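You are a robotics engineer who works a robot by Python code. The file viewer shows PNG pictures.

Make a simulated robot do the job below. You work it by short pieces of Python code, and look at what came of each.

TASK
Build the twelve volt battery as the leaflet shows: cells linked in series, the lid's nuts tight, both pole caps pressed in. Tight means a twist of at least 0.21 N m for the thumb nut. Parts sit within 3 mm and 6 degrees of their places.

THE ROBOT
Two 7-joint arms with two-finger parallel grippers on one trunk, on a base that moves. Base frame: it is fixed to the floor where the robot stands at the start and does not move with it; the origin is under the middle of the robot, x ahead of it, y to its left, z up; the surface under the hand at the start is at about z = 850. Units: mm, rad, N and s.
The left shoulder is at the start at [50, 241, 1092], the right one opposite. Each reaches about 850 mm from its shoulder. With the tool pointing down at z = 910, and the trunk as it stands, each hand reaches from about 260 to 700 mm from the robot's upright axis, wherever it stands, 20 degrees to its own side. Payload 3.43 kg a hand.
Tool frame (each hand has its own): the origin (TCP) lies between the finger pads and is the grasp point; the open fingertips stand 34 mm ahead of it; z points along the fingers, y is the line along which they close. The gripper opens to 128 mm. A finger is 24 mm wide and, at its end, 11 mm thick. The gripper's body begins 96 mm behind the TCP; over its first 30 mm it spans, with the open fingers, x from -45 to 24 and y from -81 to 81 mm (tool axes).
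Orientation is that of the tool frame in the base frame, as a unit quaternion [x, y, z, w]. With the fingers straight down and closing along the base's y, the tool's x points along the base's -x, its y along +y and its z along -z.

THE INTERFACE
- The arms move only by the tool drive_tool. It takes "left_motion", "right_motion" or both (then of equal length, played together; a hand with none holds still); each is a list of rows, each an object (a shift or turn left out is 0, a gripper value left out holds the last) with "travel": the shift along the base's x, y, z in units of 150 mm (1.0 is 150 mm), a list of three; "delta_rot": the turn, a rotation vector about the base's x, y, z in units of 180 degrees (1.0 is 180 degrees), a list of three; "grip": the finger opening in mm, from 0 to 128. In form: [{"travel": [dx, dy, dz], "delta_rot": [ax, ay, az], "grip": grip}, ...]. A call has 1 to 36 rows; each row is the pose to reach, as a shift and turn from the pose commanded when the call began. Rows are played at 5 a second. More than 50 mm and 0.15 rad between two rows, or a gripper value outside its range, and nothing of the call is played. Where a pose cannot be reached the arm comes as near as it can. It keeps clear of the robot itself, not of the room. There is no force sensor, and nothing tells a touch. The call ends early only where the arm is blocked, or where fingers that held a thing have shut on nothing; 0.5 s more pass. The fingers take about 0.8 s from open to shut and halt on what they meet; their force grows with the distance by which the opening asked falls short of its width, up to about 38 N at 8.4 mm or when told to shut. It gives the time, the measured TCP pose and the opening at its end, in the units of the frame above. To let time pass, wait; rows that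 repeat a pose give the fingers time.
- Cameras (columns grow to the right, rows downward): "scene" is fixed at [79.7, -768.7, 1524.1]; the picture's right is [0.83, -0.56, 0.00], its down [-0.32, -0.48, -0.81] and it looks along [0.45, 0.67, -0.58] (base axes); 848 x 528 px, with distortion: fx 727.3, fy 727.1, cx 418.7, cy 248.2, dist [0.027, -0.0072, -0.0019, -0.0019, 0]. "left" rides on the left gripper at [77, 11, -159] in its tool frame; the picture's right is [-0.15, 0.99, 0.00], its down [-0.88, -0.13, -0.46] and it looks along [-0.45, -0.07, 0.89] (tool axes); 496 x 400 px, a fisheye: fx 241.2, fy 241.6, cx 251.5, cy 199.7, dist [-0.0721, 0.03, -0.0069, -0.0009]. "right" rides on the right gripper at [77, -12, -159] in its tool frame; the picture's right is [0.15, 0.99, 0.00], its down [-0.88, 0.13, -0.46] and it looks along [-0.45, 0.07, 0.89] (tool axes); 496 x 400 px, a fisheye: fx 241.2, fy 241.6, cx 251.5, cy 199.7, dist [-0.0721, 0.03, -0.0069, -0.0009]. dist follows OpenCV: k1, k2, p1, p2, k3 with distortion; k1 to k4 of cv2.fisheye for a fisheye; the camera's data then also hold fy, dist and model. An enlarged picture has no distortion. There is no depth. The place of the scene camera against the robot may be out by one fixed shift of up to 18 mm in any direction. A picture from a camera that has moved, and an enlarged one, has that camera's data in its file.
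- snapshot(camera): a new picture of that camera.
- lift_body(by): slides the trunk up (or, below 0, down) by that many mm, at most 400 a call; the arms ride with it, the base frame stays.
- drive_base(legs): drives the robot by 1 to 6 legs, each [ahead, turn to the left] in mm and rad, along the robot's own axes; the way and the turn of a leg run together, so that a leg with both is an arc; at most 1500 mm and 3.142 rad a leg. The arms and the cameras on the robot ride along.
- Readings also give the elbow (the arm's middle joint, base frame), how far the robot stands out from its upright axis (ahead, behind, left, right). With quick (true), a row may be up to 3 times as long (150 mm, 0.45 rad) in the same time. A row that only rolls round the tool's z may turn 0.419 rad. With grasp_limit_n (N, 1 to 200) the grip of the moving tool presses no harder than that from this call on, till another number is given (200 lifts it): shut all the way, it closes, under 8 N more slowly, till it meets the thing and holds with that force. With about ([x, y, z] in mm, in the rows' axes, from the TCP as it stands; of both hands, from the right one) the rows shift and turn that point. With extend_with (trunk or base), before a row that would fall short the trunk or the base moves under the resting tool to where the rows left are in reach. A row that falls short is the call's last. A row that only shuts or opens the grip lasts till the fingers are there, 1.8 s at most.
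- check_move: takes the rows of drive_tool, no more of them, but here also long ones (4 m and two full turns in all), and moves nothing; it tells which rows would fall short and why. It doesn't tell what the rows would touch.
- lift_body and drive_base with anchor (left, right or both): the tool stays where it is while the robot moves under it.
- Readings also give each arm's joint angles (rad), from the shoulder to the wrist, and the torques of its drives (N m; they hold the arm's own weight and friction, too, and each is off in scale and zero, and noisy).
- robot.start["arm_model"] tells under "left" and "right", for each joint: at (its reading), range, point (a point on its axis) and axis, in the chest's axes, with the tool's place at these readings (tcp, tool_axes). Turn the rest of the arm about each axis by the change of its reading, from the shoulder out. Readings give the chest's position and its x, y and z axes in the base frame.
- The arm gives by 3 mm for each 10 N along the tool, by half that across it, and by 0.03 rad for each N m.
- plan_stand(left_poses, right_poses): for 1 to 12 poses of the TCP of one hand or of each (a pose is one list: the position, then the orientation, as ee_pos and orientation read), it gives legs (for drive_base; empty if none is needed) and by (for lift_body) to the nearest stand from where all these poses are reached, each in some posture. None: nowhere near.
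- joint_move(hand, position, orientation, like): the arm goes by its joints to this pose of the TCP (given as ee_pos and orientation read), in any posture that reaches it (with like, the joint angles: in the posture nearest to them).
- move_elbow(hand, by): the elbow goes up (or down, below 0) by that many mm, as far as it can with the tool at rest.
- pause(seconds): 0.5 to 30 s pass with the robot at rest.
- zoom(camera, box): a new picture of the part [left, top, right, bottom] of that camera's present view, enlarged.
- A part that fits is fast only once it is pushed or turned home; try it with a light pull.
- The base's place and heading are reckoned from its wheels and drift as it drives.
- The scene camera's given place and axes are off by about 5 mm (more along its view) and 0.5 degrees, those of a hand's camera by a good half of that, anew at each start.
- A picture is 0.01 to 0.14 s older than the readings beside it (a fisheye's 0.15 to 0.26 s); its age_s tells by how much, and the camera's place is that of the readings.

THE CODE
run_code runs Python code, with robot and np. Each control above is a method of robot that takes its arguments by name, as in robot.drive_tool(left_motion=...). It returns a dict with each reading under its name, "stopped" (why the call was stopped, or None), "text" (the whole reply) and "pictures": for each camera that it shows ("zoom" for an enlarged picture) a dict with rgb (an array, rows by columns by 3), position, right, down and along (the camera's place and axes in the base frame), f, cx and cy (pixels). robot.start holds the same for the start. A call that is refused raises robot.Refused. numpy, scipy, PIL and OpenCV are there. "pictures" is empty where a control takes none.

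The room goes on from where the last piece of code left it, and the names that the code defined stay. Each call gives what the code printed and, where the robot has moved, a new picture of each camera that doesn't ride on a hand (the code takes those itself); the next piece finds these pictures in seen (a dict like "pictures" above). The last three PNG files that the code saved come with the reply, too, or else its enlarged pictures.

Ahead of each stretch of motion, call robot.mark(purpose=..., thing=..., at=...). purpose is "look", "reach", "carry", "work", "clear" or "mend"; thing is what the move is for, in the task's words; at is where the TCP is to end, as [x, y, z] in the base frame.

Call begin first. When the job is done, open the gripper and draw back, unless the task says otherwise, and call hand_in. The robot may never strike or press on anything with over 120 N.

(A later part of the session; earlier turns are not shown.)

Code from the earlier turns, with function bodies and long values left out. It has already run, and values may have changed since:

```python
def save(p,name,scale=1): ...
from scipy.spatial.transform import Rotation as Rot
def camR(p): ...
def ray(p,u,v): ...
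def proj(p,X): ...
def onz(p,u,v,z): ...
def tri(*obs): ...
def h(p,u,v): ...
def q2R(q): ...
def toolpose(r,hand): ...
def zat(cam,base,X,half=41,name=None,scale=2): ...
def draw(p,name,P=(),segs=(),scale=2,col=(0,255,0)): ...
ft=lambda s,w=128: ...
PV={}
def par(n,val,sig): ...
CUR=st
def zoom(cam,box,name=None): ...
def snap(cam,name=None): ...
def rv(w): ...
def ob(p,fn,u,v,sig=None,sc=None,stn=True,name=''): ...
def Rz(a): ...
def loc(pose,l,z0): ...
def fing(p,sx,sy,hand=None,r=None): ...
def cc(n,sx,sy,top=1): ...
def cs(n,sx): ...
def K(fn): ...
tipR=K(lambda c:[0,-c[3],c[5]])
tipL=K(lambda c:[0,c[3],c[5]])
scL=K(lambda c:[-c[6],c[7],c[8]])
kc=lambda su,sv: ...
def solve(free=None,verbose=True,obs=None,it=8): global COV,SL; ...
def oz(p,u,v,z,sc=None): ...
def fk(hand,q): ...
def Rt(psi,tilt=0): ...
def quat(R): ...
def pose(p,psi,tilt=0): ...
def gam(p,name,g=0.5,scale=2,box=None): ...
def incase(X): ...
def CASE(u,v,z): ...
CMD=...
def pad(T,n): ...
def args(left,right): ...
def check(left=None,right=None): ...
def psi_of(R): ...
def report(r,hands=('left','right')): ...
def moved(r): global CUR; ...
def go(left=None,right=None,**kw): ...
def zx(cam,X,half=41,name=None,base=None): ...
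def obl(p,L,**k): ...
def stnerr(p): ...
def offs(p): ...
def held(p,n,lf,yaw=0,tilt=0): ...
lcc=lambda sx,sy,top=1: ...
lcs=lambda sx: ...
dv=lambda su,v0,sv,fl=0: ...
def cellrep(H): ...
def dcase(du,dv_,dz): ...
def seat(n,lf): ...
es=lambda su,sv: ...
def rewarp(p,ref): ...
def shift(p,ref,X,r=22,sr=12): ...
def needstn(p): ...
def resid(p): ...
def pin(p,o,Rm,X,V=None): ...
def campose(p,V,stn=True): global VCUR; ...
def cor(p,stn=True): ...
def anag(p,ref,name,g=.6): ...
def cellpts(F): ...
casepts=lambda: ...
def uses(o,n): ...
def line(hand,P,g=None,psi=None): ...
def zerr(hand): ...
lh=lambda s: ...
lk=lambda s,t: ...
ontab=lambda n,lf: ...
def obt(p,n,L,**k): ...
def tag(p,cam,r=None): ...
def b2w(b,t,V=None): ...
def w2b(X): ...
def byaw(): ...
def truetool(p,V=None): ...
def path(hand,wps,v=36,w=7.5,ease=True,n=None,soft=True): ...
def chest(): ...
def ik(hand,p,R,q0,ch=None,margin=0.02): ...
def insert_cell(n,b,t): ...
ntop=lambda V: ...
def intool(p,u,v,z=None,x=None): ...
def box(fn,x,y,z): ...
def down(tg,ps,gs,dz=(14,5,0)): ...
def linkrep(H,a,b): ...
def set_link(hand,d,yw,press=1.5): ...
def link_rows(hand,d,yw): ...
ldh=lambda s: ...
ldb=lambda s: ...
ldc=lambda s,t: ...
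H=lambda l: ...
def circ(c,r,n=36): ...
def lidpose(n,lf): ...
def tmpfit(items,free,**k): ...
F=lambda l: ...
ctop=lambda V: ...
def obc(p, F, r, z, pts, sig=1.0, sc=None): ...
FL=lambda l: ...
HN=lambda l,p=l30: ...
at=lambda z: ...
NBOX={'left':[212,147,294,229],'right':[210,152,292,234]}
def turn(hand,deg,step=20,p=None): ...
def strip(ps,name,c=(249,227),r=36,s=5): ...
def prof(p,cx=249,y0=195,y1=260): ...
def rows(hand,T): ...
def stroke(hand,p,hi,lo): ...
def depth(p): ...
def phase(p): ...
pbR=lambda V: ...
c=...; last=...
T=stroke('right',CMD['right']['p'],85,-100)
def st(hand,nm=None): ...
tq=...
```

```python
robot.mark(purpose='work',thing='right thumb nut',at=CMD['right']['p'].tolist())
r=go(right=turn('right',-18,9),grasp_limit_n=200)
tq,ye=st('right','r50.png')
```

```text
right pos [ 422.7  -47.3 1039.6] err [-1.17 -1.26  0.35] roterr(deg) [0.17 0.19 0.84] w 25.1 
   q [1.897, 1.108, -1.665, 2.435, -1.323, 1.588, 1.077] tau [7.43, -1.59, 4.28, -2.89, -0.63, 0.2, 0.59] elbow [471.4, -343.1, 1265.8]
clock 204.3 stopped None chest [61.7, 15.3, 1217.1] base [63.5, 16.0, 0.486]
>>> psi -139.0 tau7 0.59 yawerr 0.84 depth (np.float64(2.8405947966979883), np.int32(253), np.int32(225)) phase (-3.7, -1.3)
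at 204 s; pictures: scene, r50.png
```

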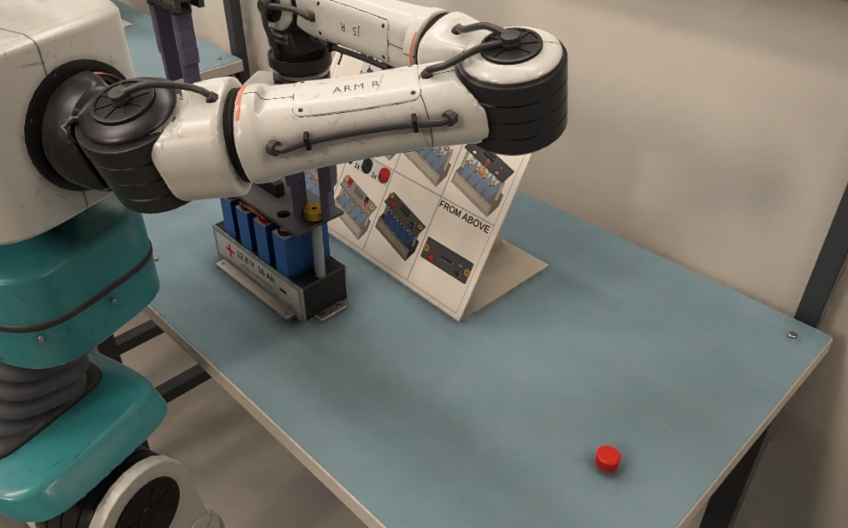

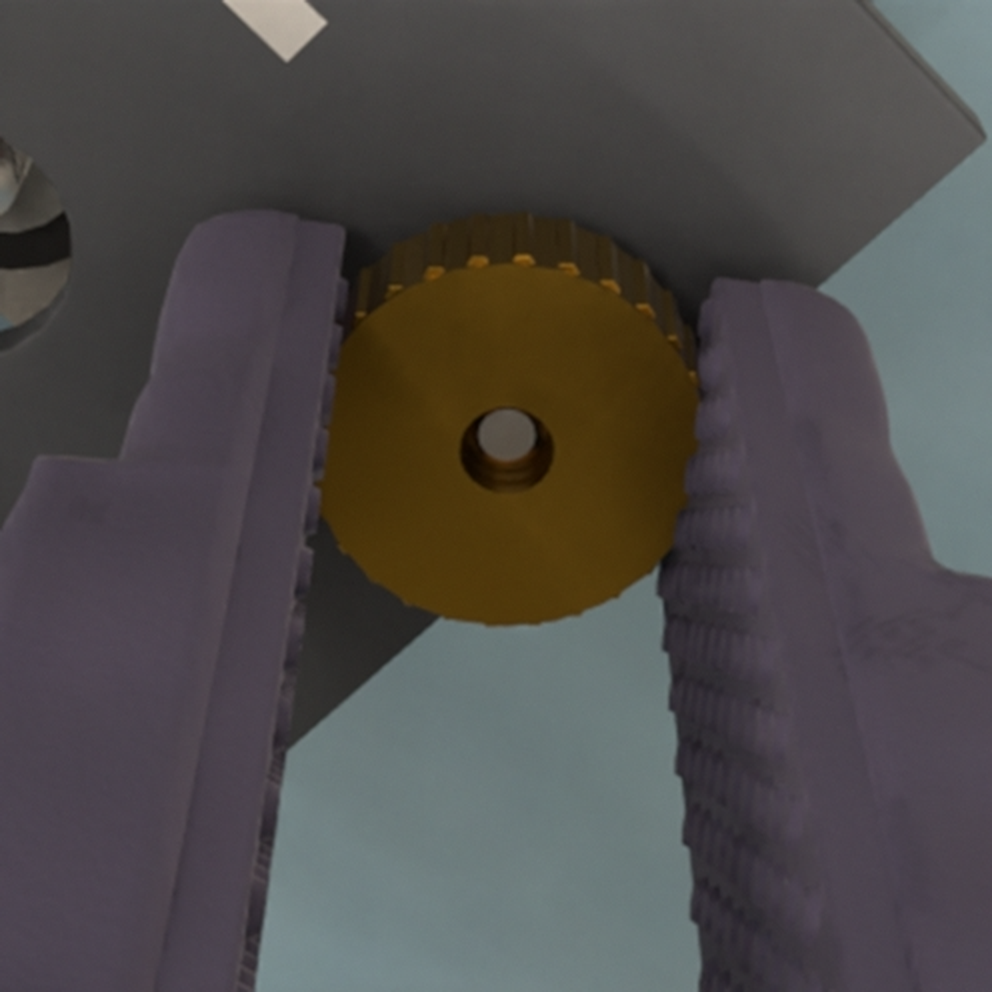

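```python
p0=CMD['right']['p'].copy(); zt=PV['zt'][0]
cr=w2b([PV['CR'][0],PV['CR'][1],zt+42.5])
robot.mark(purpose='clear',thing='right thumb nut',at=(p0+[0,0,25]).tolist())
r=go(right=np.array([np.r_[p0,-139,44,0]]))
T=path('right',[(p0+[0,-2,24],-138,44),([462,-170,1066],-125,44),([535,-400,985],-104,44),(cr+[0,0,30],-100,44)])
c=check(right=T)
if 'every row is in reach' in c['text']:
    robot.mark(purpose='reach',thing='red pole cap',at=cr.tolist())
    r=go(right=T)
    r51=zx('right',[PV['CR'][0],PV['CR'][1],zt+15],41,'r51.png')
    s45=zx('scene',[PV['CR'][0],PV['CR'][1],zt+15],41,'s45.png')
    s46=zx('scene',CASE(0,0,140),52,'s46.png')
```

```text
right pos [ 423.9  -48.  1038.6] err [ 0.03 -1.96 -0.65] roterr(deg) [ 0.03  0.25 -0.14] w 43.9 
   q [1.895, 1.112, -1.667, 2.435, -1.326, 1.587, 1.091] tau [6.68, -1.46, 3.9, -1.09, -0.06, 0.0, -0.01] elbow [474.3, -343.4, 1262.4]
clock 205.6 stopped None chest [62.0, 15.3, 1217.0] base [63.5, 16.0, 0.486]
every row is in reach
right pos [ 551.  -457.7  921.8] err [-1.7  -0.84 -0.68] roterr(deg) [-0.07  0.09  0.02] w 43.9 
   q [1.73, 2.007, -1.84, 1.662, -1.648, 1.454, -1.246] tau [-0.28, -2.64, 5.66, 0.61, -0.06, 0.02, 0.05] elbow [256.9, -481.4, 1194.7]
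clock 209.5 stopped None chest [61.9, 14.9, 1218.5] base [63.5, 16.0, 0.486]
at 210 s; pictures: scene, r51.png, s45.png, s46.png
```

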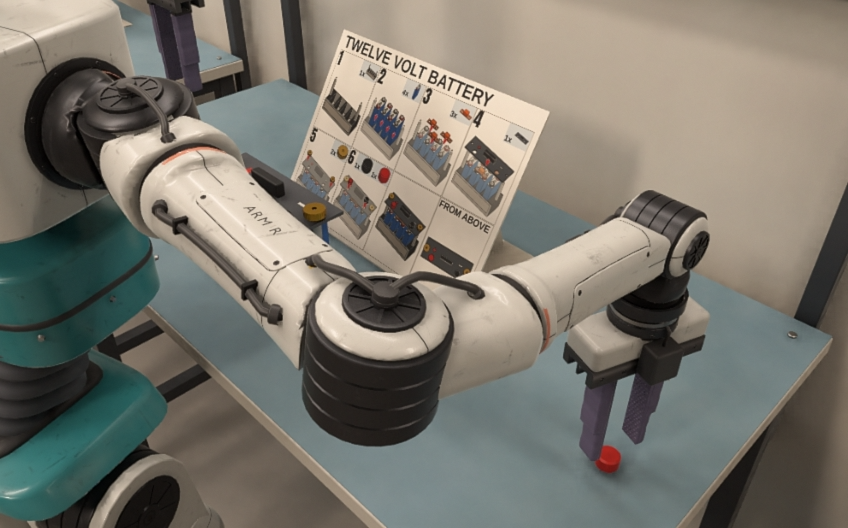

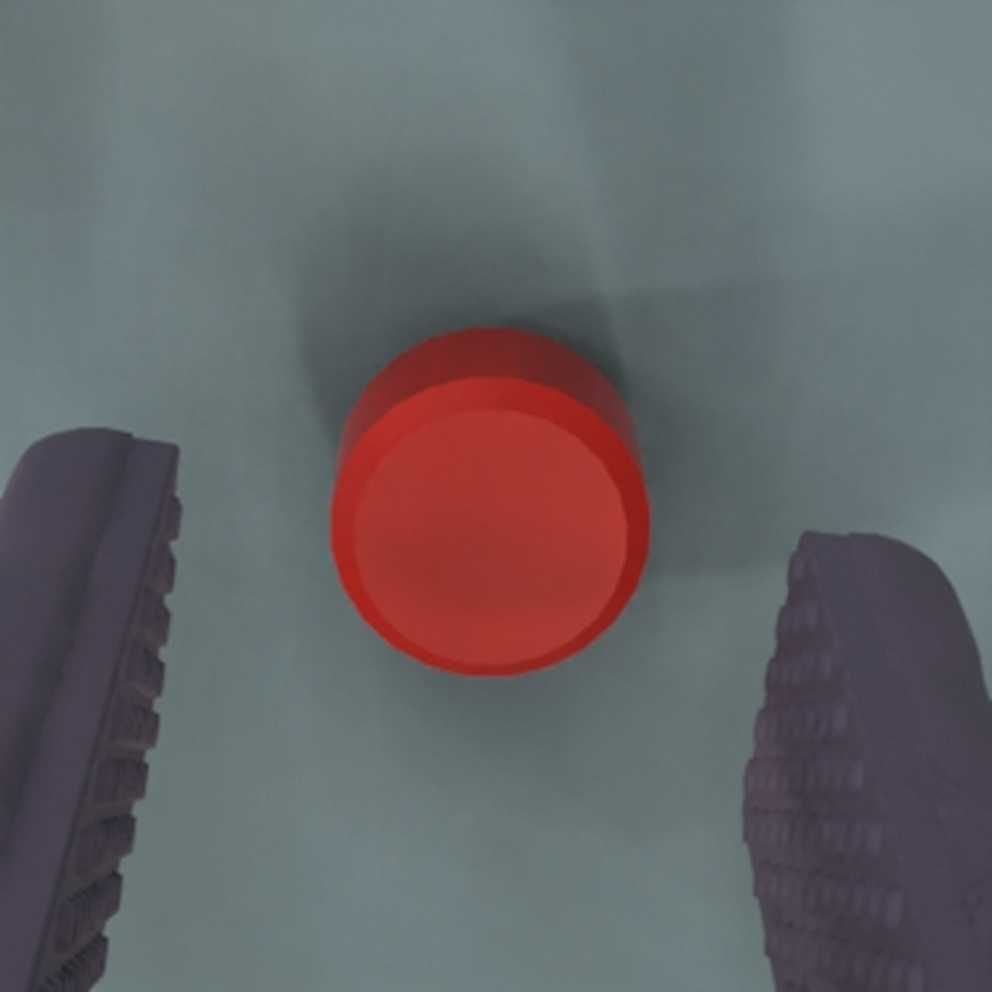

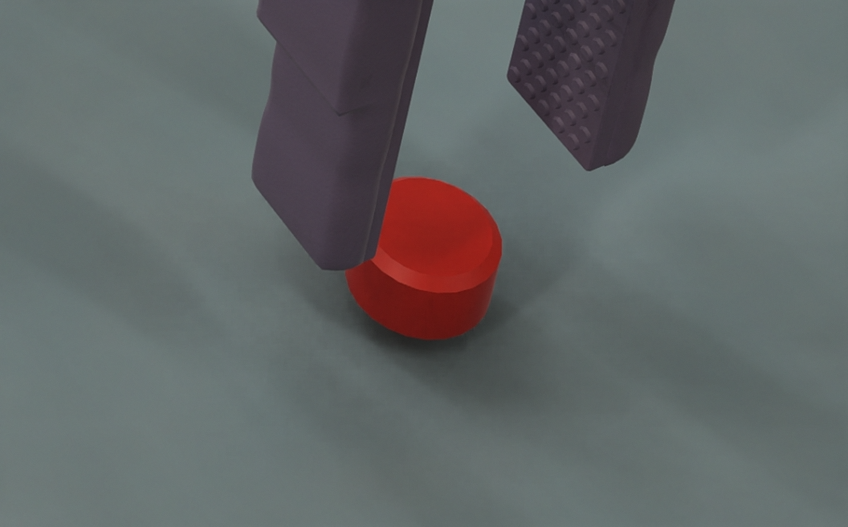

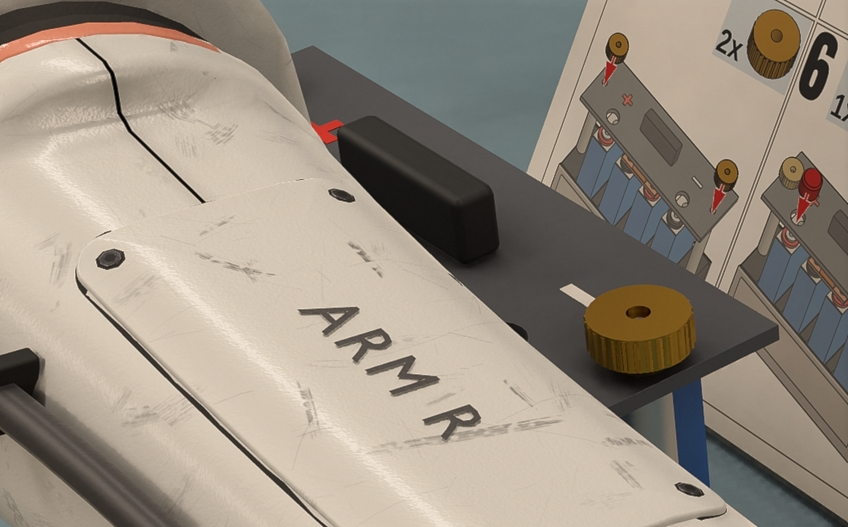

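```python
obt(r51,'CR',[(ctop,491.5,537)])
solve(verbose=['CR','cap',r51['stn']],it=3)
print(offs(r51))
zt=PV['zt'][0]
X=np.array([PV['CR'][0],PV['CR'][1],zt+42.0])
tg=CMD['right']['p']+(X-truetool(r51)[0]); print(tg,w2b(X),intool(r51,491.5,537,z=truetool(r51)[0][2]-zt-20))
tg=(tg+w2b(X)+[1.0,.5,.7])/2
robot.mark(purpose='reach',thing='red pole cap',at=tg.tolist())
r=go(right=down(tg,-100,(43,41,40,40),dz=(21,10,3,0))[:-1])
r52=zoom('right',NBOX['right'],'r52.png')
s47=zx('scene',[PV['CR'][0],PV['CR'][1],zt+15],41,'s47.png')
```

```text
cap [20.2248] +- [0.543]
CR [ 554.1939 -456.0171    0.    ] +- [0.602 0.554 0.001]
stn_right74 [ 0.0391 -0.0543  0.0213 -0.     -0.     -0.    ] +- [0.595 0.774 1.412 0.003 0.003 0.003]
rms 0.579543770217347
(array([-0.15, -0.07, -0.66]), array([-0.07,  0.09,  0.15]))
[ 554.35 -455.95  892.63] [ 552.69 -456.85  891.98] [ 1.17  1.55 51.84]
right pos [ 552.5 -457.2  893.6] err [-1.52 -1.05  0.94] roterr(deg) [-0.07  0.09  0.02] w 41.0 
   q [1.726, 1.986, -1.925, 1.635, -1.648, 1.365, -1.244] tau [0.08, -2.47, 5.58, 0.39, 0.03, 0.02, -0.01] elbow [259.6, -481.2, 1192.2]
clock 210.6 stopped None chest [61.3, 15.2, 1215.7] base [63.5, 16.0, 0.486]
at 211 s; pictures: scene, r52.png, s47.png
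```

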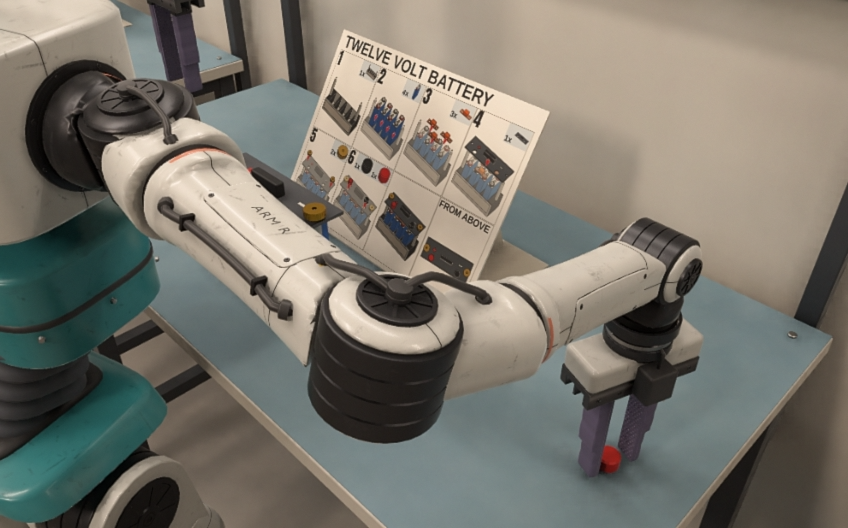

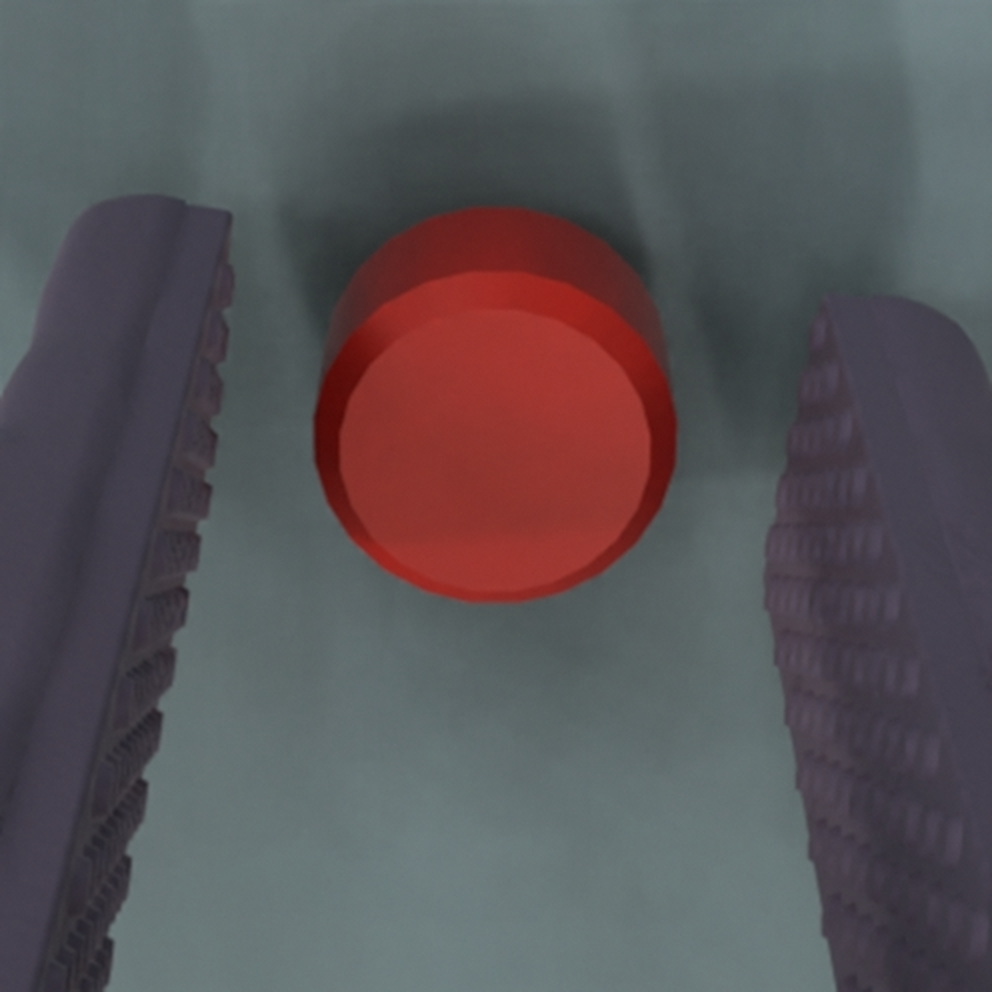

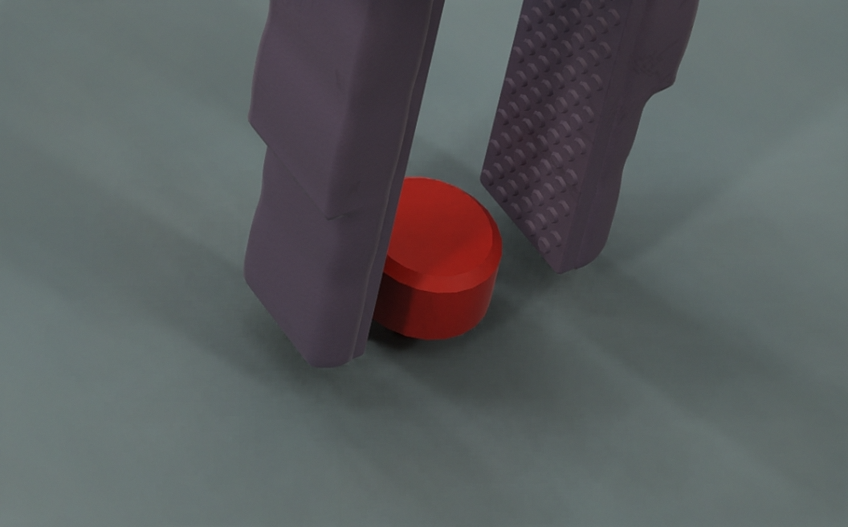

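```python
p0=CMD['right']['p'].copy()
robot.mark(purpose='reach',thing='red pole cap',at=p0.tolist())
r=go(right=np.array([np.r_[p0,-100,0,0]]))
r53=zoom('right',NBOX['right'],'r53.png'); ZG=r['right_ee_pos'][2]-PV['zt'][0]; print('ZG',ZG)
hole=FL(ldb(1))(PV); hov=w2b(hole)+[.8,.6,ZG+7]
T=path('right',[(p0+[-3,6,36],-100,0),([490,-290,1052],-100,0),([420,-80,1088],-100,0),(hov+[9,-32,34],-100,0),(hov+[0,0,6],-100,0),(hov,-100,0)])
T=np.vstack([T,T[-1]])
c=check(right=T)
if 21<r['right_gripper_width']<28 and 'every row is in reach' in c['text']:
    robot.mark(purpose='carry',thing='red pole cap',at=hov.tolist())
    r=go(right=T)
    r54=zoom('right',NBOX['right'],'r54.png')
    l54=zx('left',hole,41,'l54.png')
    s48=zx('scene',hole,41,'s48.png')
```

```text
right pos [ 552.5 -457.2  893.6] err [-1.52 -1.05  0.94] roterr(deg) [-0.07  0.09  0.02] w 24.5 
   q [1.726, 1.986, -1.925, 1.635, -1.648, 1.365, -1.244] tau [0.45, -2.57, 5.7, 0.39, 0.02, 0.07, 0.02] elbow [259.6, -481.2, 1192.2]
clock 211.4 stopped None chest [61.3, 15.2, 1215.7] base [63.5, 16.0, 0.486]
ZG 43.6226700186395
every row is in reach
right pos [ 370.1  109.9 1050.4] err [-1.4  -1.8   0.08] roterr(deg) [-0.07  0.09  0.02] w 24.5 
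   q [1.709, 0.452, -1.457, 2.128, -1.37, 1.651, 0.778] tau [10.61, 0.45, 5.18, -0.87, 0.03, 0.1, 0.02] elbow [522.4, -146.4, 1258.7]
clock 216.3 stopped None chest [61.3, 15.2, 1215.6] base [63.5, 16.0, 0.486]
at 216 s; pictures: scene, r54.png, l54.png, s48.png
```

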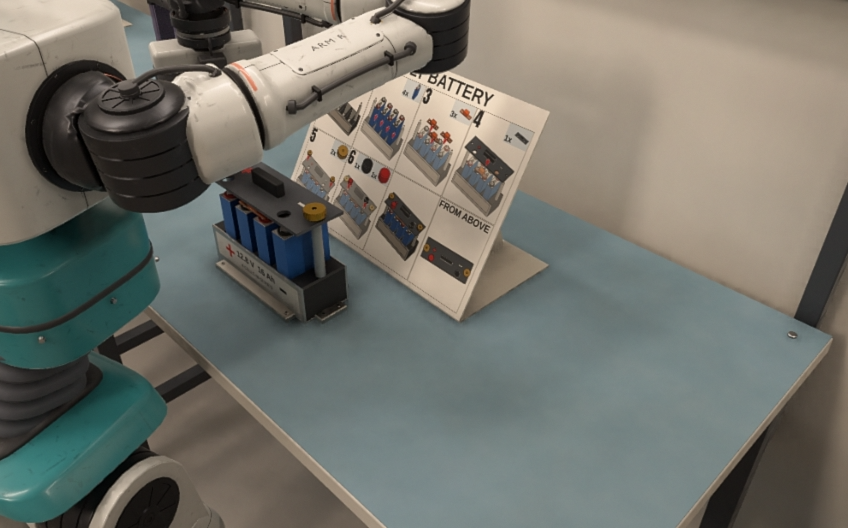

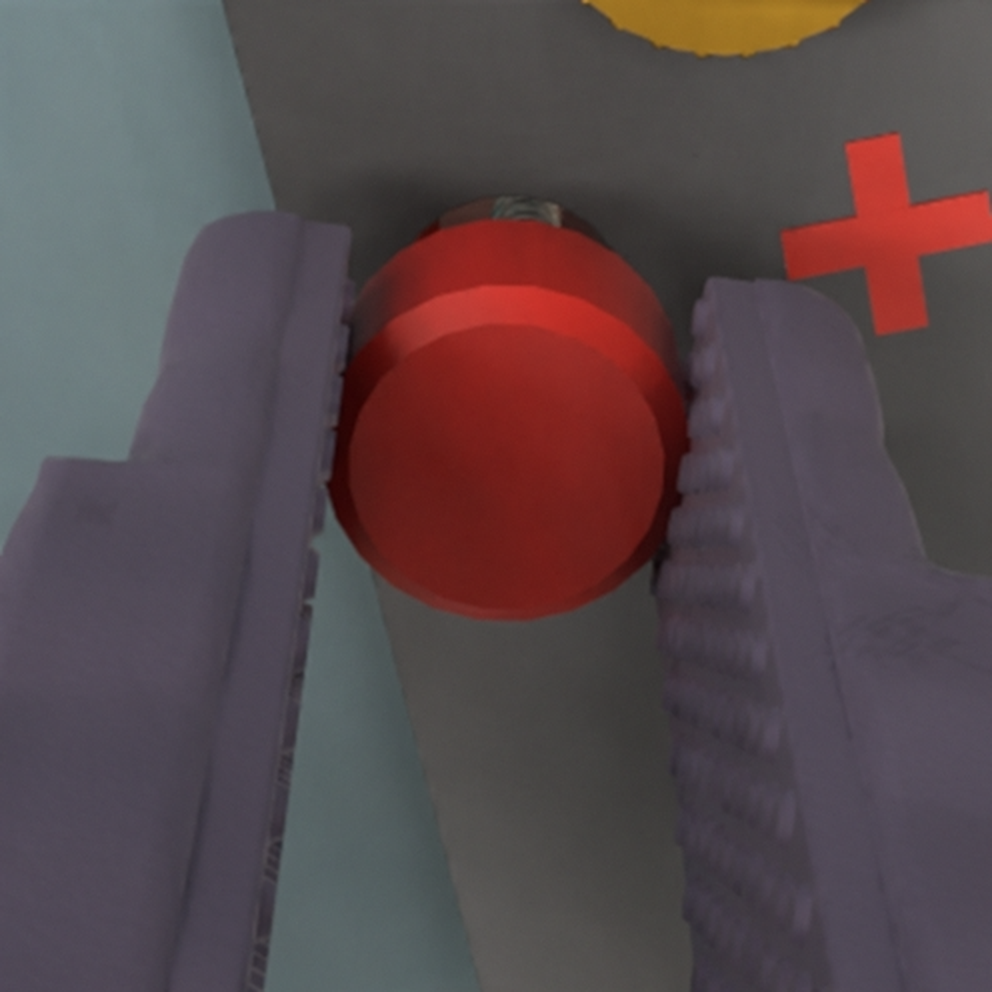

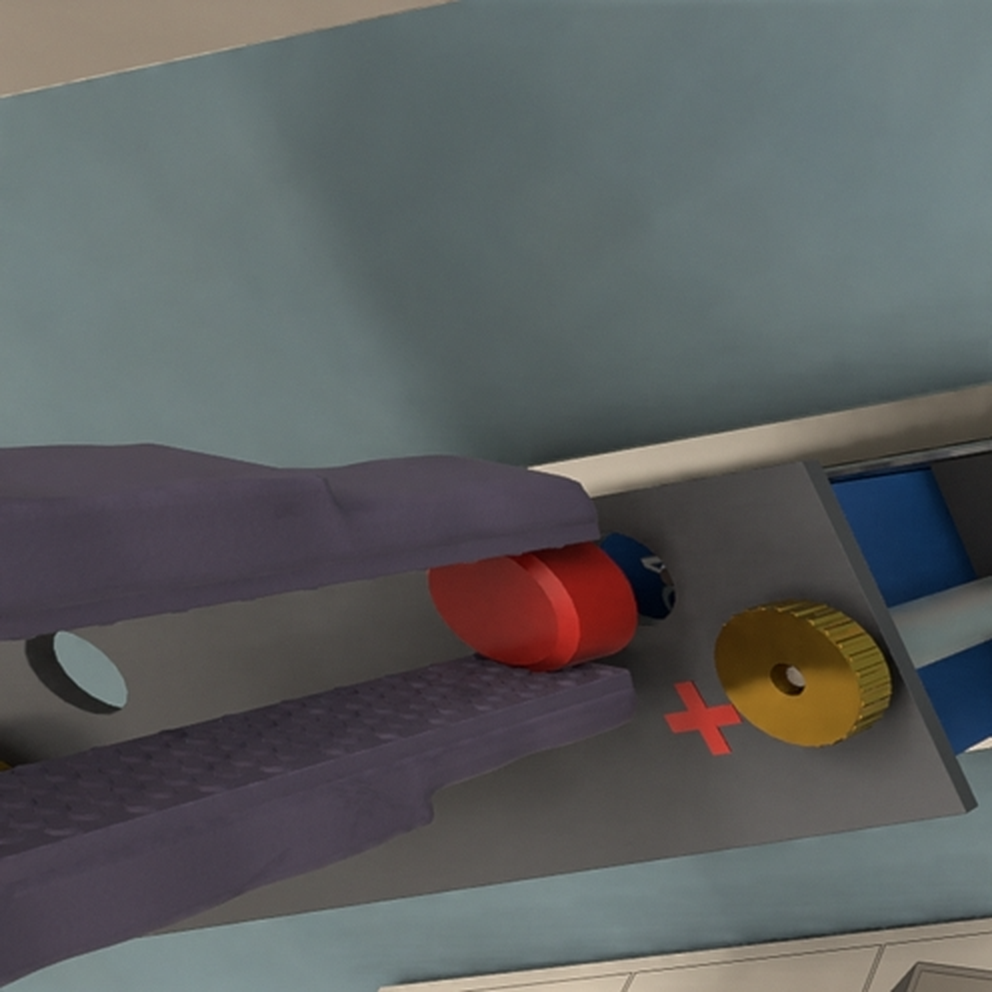

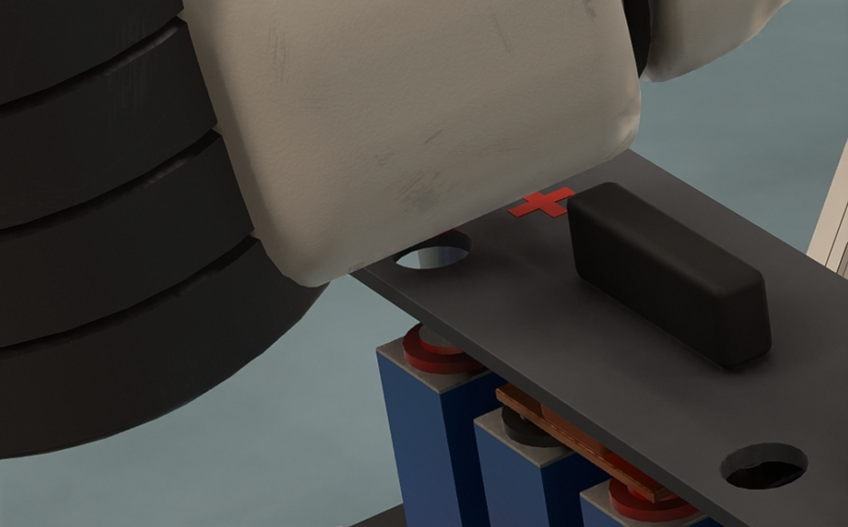

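```python
r55=zoom('right',[215,104,297,186],'r55.png')
par('nz',[163.6],[1.5]); par('pm',[75,-10],[20,20])
nL=lambda V: loc(V['case'],[0,V['cs'][3],V['nz'][0]],V['zt'][0])
nR=lambda V: loc(V['case'],[0,-V['cs'][3],V['nz'][0]],V['zt'][0])
plus=FL(lambda V:[V['pm'][0],V['pm'][1],V['lid'][2]])
for nm,f in dict(e1=es(1,1),e2=es(-1,1),scL=scL,nL=nL,l1=FL(ldc(1,1)),l2=FL(ldc(1,-1)),h=FL(ldb(1))).items():
    print(nm,[np.round(proj(cor(p),f(PV))[0]*2+.5,1) for p in (r55,l54)])
draw(cor(r54),'r54d.png',segs=circ(FL(ldb(1))(PV),9.35))
```

```text
e1 [array([652.2,   8.7]), array([1193.7,  589.1])]
e2 [array([442.6,  57. ]), array([1165.3,  506.9])]
scL [array([242.6, 421.4]), array([1009.6,  410.1])]
nL [array([662.2, 454.2]), array([794.2, 677. ])]
l1 [array([122.4, 360. ]), array([803.1, 461.1])]
l2 [array([1115.8,  139.1]), array([969.2, 811.4])]
h [array([453.2, 885.8]), array([631.2, 578.9])]
at 216 s; pictures: r55.png, r54d.png
```

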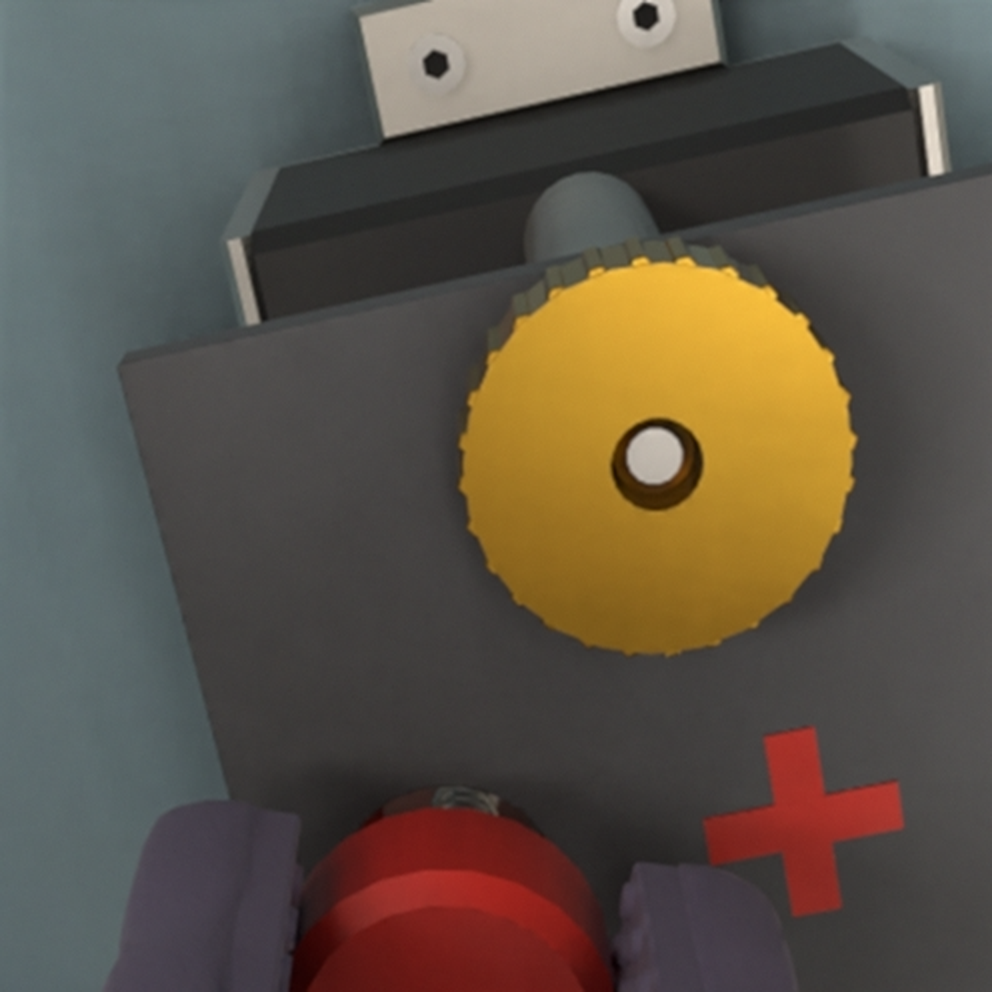

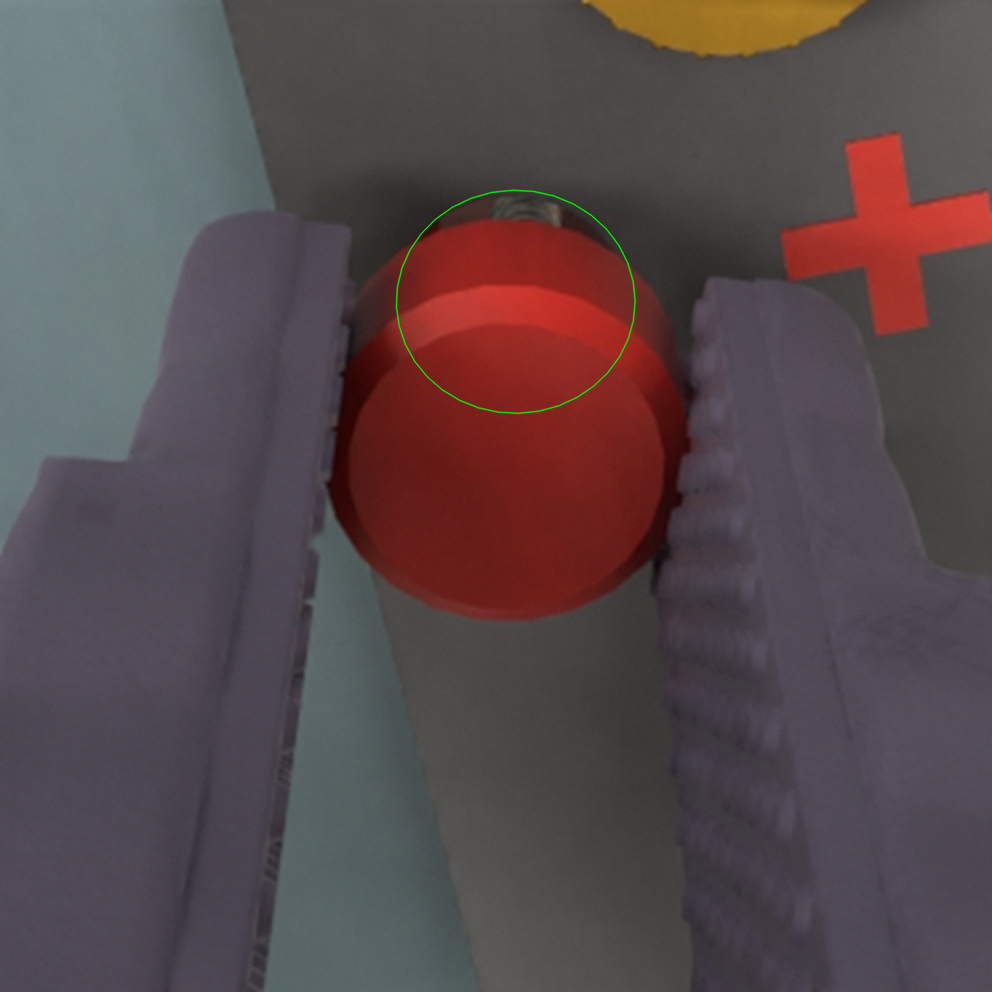

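```python
par('LP2',PV['LP'],[.3,.3,.4,.004,.004,.003]); F2=lambda l:lidpose('LP2',l)
plus=F2(lambda V:[V['pm'][0],V['pm'][1],V['lid'][2]])
par('hCR',[0,0,-43.3,0,0,0],[.4,1.5,1.0,.01,.005,.0001]); cT=held(r54,'hCR',ctop)
obl(r55,[(es(1,1),645.5,16),(es(-1,1),436,64),(nL,657.5,464),(tipL,654.5,456),(F2(ldc(1,1)),118,367),(plus,803.5,821.5)])
obl(r54,[(cT,507,466),(plus,887.5,235)])
obl(l54,[(nL,788,679),(F2(ldc(1,1)),803,462),(F2(ldc(1,-1)),966,812),(plus,703,718),(cT,495,609),(F2(ldb(-1)),76,670)])
obl(s48,[(F2(ldb(1)),431.5,249),(F2(ldb(-1)),764,466),(plus,544.5,202.5)])
solve(verbose=['hCR','LP','LP2','nz','pm','cap','lid','cs',r54['stn'],l54['stn']],it=3)
cb=held(r54,'hCR',lambda V:[0,0,0])(PV)
print('cap bottom - hole',cb-F2(ldb(1))(PV),offs(r54))
draw(cor(r54),'r54d.png',segs=circ(F2(ldb(1))(PV),9.35)+circ(cT(PV),11)+circ(cb+[0,0,5],13))
draw(cor(l54),'l54d.png',segs=circ(F2(ldb(1))(PV),9.35)+circ(cT(PV),11)+circ(cb+[0,0,5],13)+circ(F2(ldb(-1))(PV),9.35))
draw(cor(s48),'s48d.png',segs=circ(F2(ldb(1))(PV),9.35)+circ(cb,8.5)+circ(F2(ldb(-1))(PV),9.35))
```

```text
cs [ 38.1483 107.8847  59.3072  99.8283 144.5532 161.7754  47.4402  78.9559   8.4553] +- [0.071 0.109 0.189 0.11  0.209 0.203 0.093 0.098 0.216]
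lid [111.7175  37.7685   4.696   99.8279  64.4483  22.024 ] +- [0.127 0.068 0.281 0.151 0.148 0.119]
cap [20.3605] +- [0.508]
LP [ -0.8112   0.5852 144.7835   0.0023   0.0046   0.0003] +- [0.165 0.213 0.317 0.003 0.003 0.001]
nz [164.4598] +- [0.474]
pm [64.3063 -8.1667] +- [0.222 0.185]
LP2 [ -0.8398   0.4093 144.816    0.0003   0.0033  -0.0005] +- [0.161 0.164 0.274 0.002 0.004 0.001]
hCR [ -0.0162   0.3929 -42.7127  -0.0004  -0.0001   0.    ] +- [0.168 0.464 0.808 0.01  0.005 0.   ]
stn_right77 [ 0.5478  0.566   0.6425  0.001  -0.0021  0.0018] +- [0.379 0.42  0.687 0.001 0.001 0.002]
stn_left77 [-0.6752 -0.0773 -0.2709  0.0022 -0.0002  0.0036] +- [0.663 0.701 0.981 0.002 0.003 0.002]
rms 0.583425101918887
cap bottom - hole [-0.07 -0.11  8.89] (array([-0.62, -0.8 ,  0.72]), array([-0.02, -0.03,  0.27]))
at 216 s; pictures: r54d.png, l54d.png, s48d.png
```

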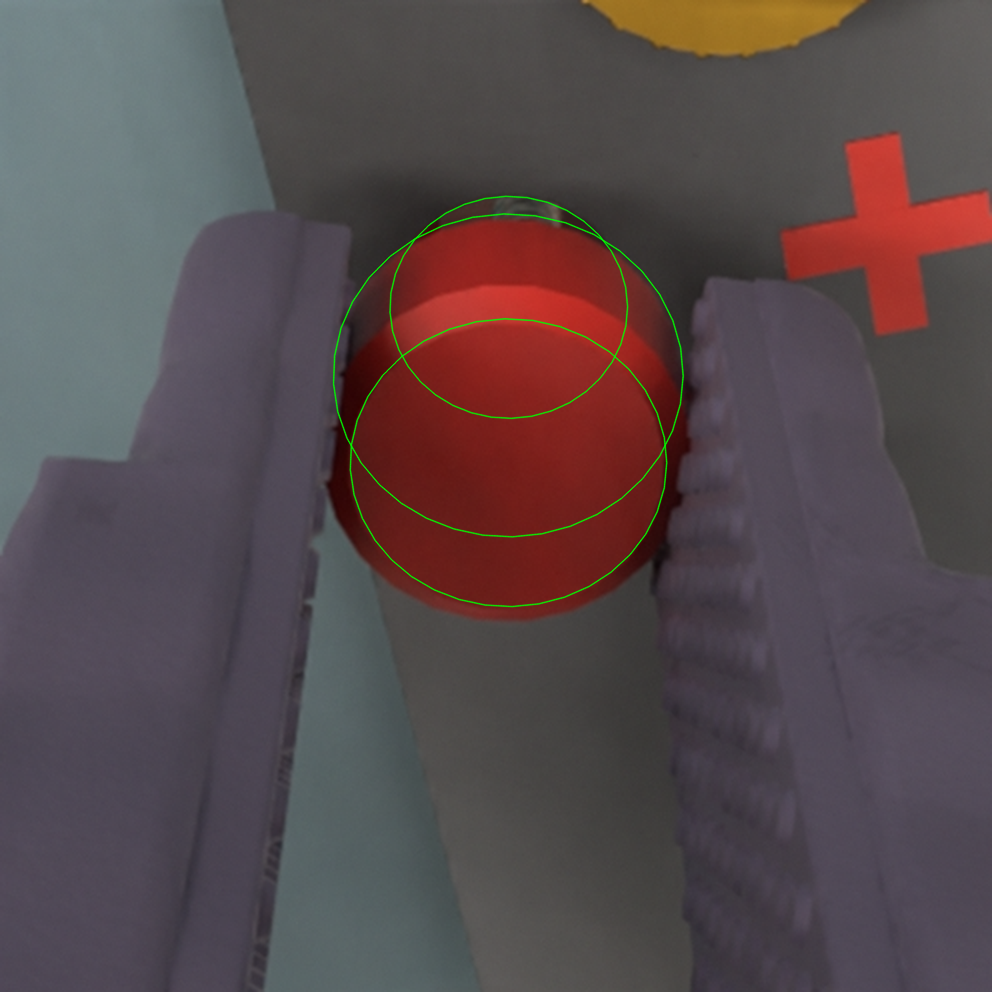

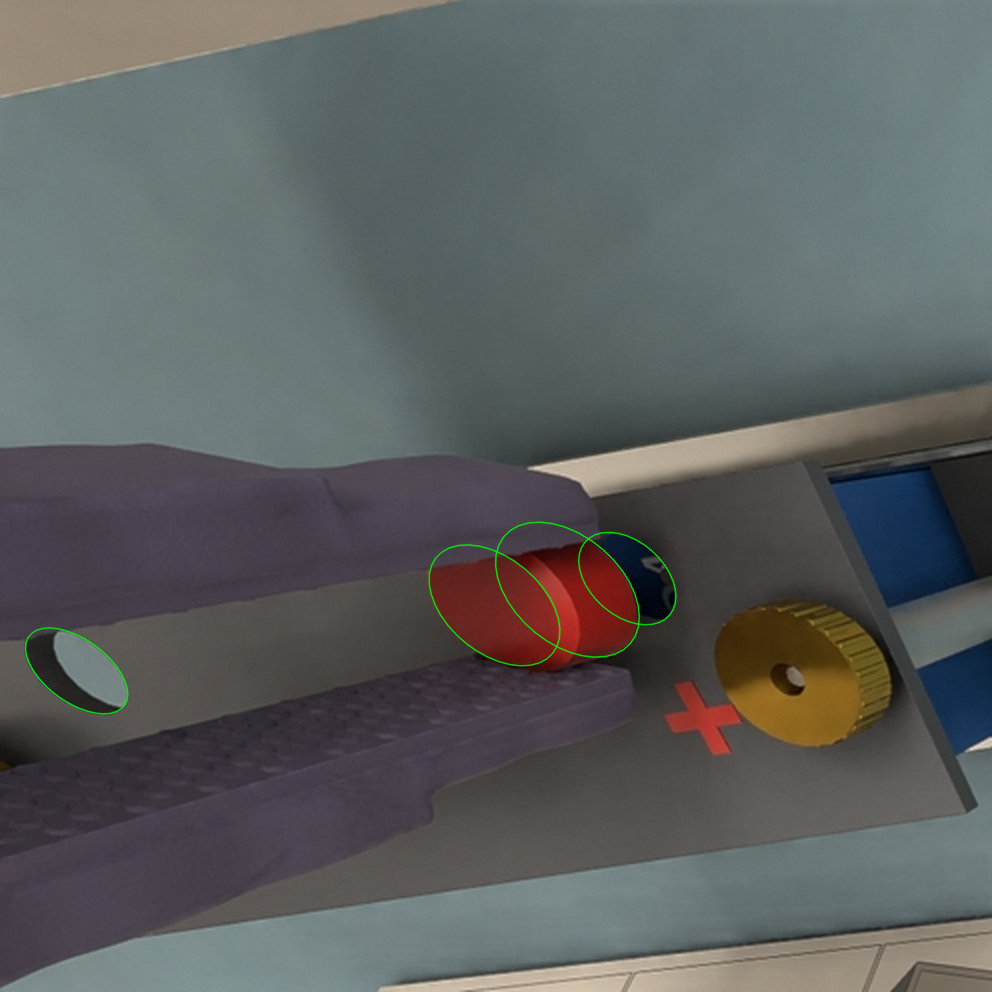

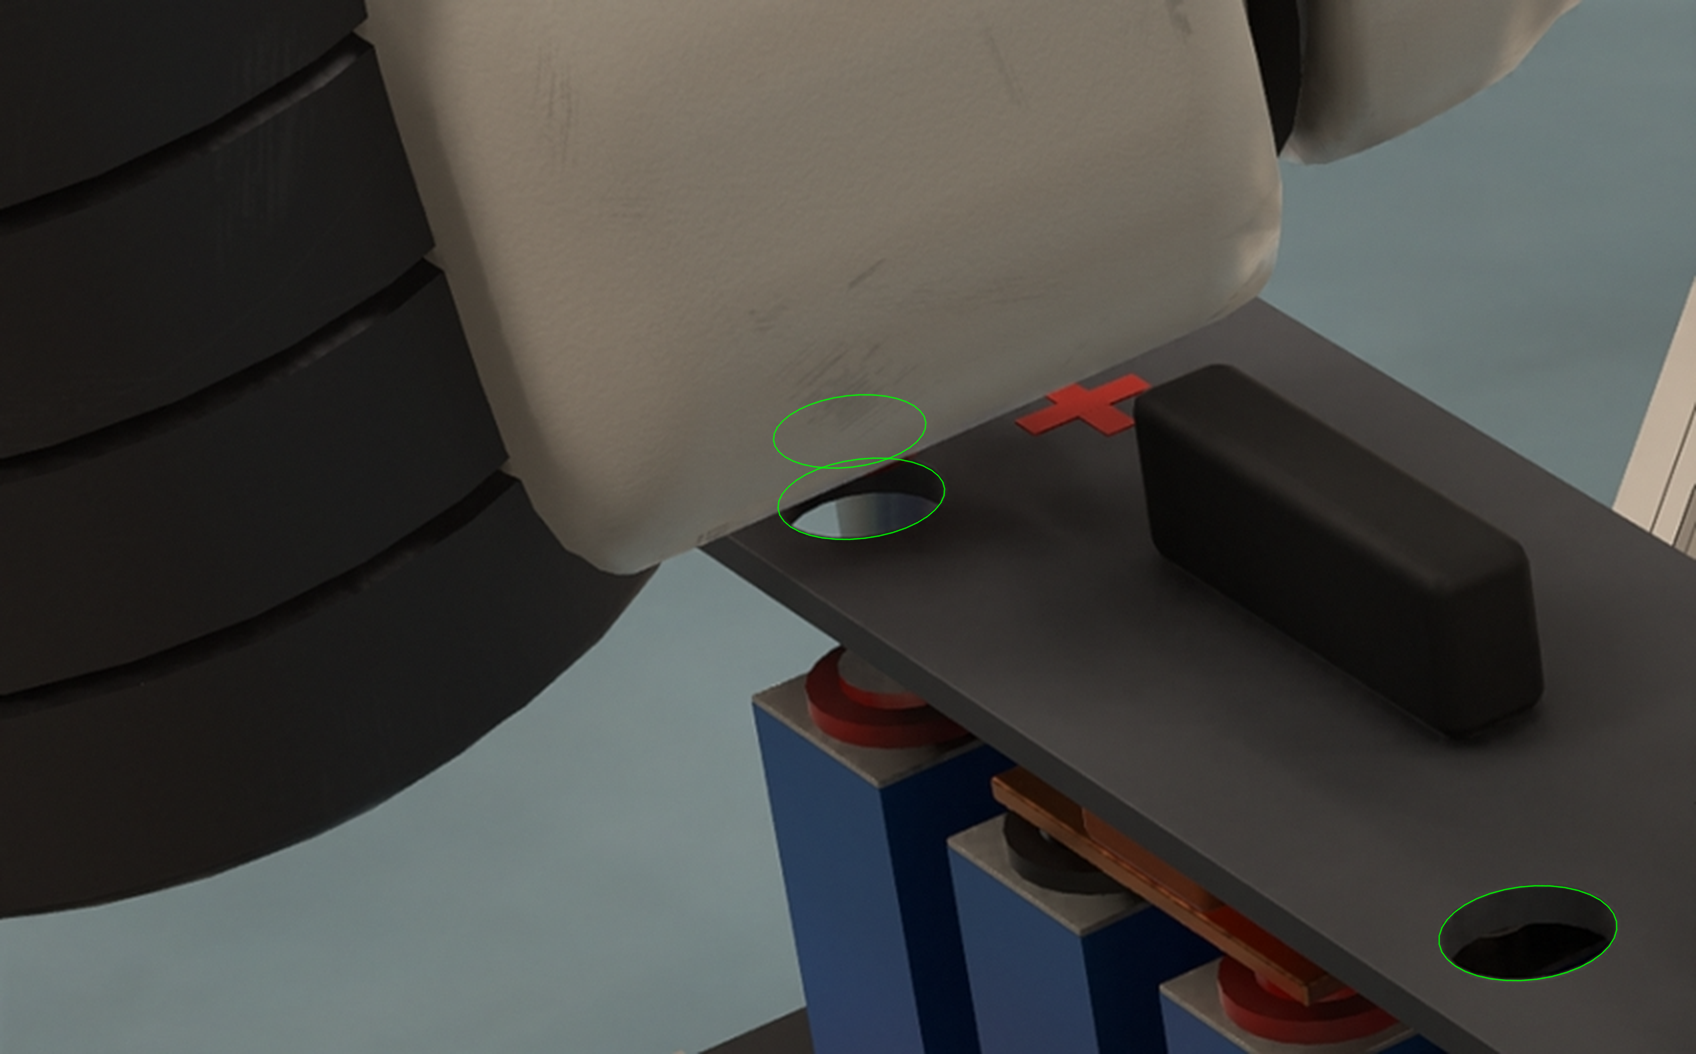

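```python
P0=CMD['right']['p'].copy(); Z0=CUR['right_ee_pos'][2]
robot.mark(purpose='carry',thing='red pole cap',at=(P0+[0,0,-14]).tolist())
r=go(right=line('right',[P0+[0,0,z] for z in (-4,-8,-11,-14)]))
print('sunk',Z0-r['right_ee_pos'][2])
s49=zx('scene',hole,41,'s49.png')
robot.mark(purpose='work',thing='red pole cap',at=(P0+[0,0,-15]).tolist())
r=go(right=line('right',[P0+[0,0,z] for z in (-17,-20,-22,-22.2)]))
print('sunk',Z0-r['right_ee_pos'][2])
r56=zoom('right',NBOX['right'],'r56.png')
s50=zx('scene',hole,41,'s50.png')
```

```text
right pos [ 370.7  111.5 1037.5] err [-0.8  -0.2   1.18] roterr(deg) [ 0.16 -0.01  0.02] w 24.5 
   q [1.703, 0.454, -1.492, 2.14, -1.4, 1.62, 0.784] tau [8.56, -0.32, 3.21, -0.21, 0.46, 0.06, -0.04] elbow [523.9, -145.8, 1256.6]
clock 217.5 stopped None chest [61.1, 15.1, 1215.8] base [63.5, 16.0, 0.486]
sunk 12.900000000000091
right pos [ 370.7  110.1 1036.8] err [-0.8  -1.6   8.68] roterr(deg) [ 0.32 -0.03  0.02] w 24.5 
   q [1.7, 0.454, -1.496, 2.138, -1.405, 1.618, 0.78] tau [4.38, -1.13, -0.6, 0.24, 0.31, -0.41, -0.03] elbow [523.9, -145.8, 1256.6]
clock 218.3 stopped None chest [60.8, 14.2, 1215.8] base [63.5, 16.0, 0.486]
sunk 13.600000000000136
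at 218 s; pictures: scene, s49.png, r56.png, s50.png
```

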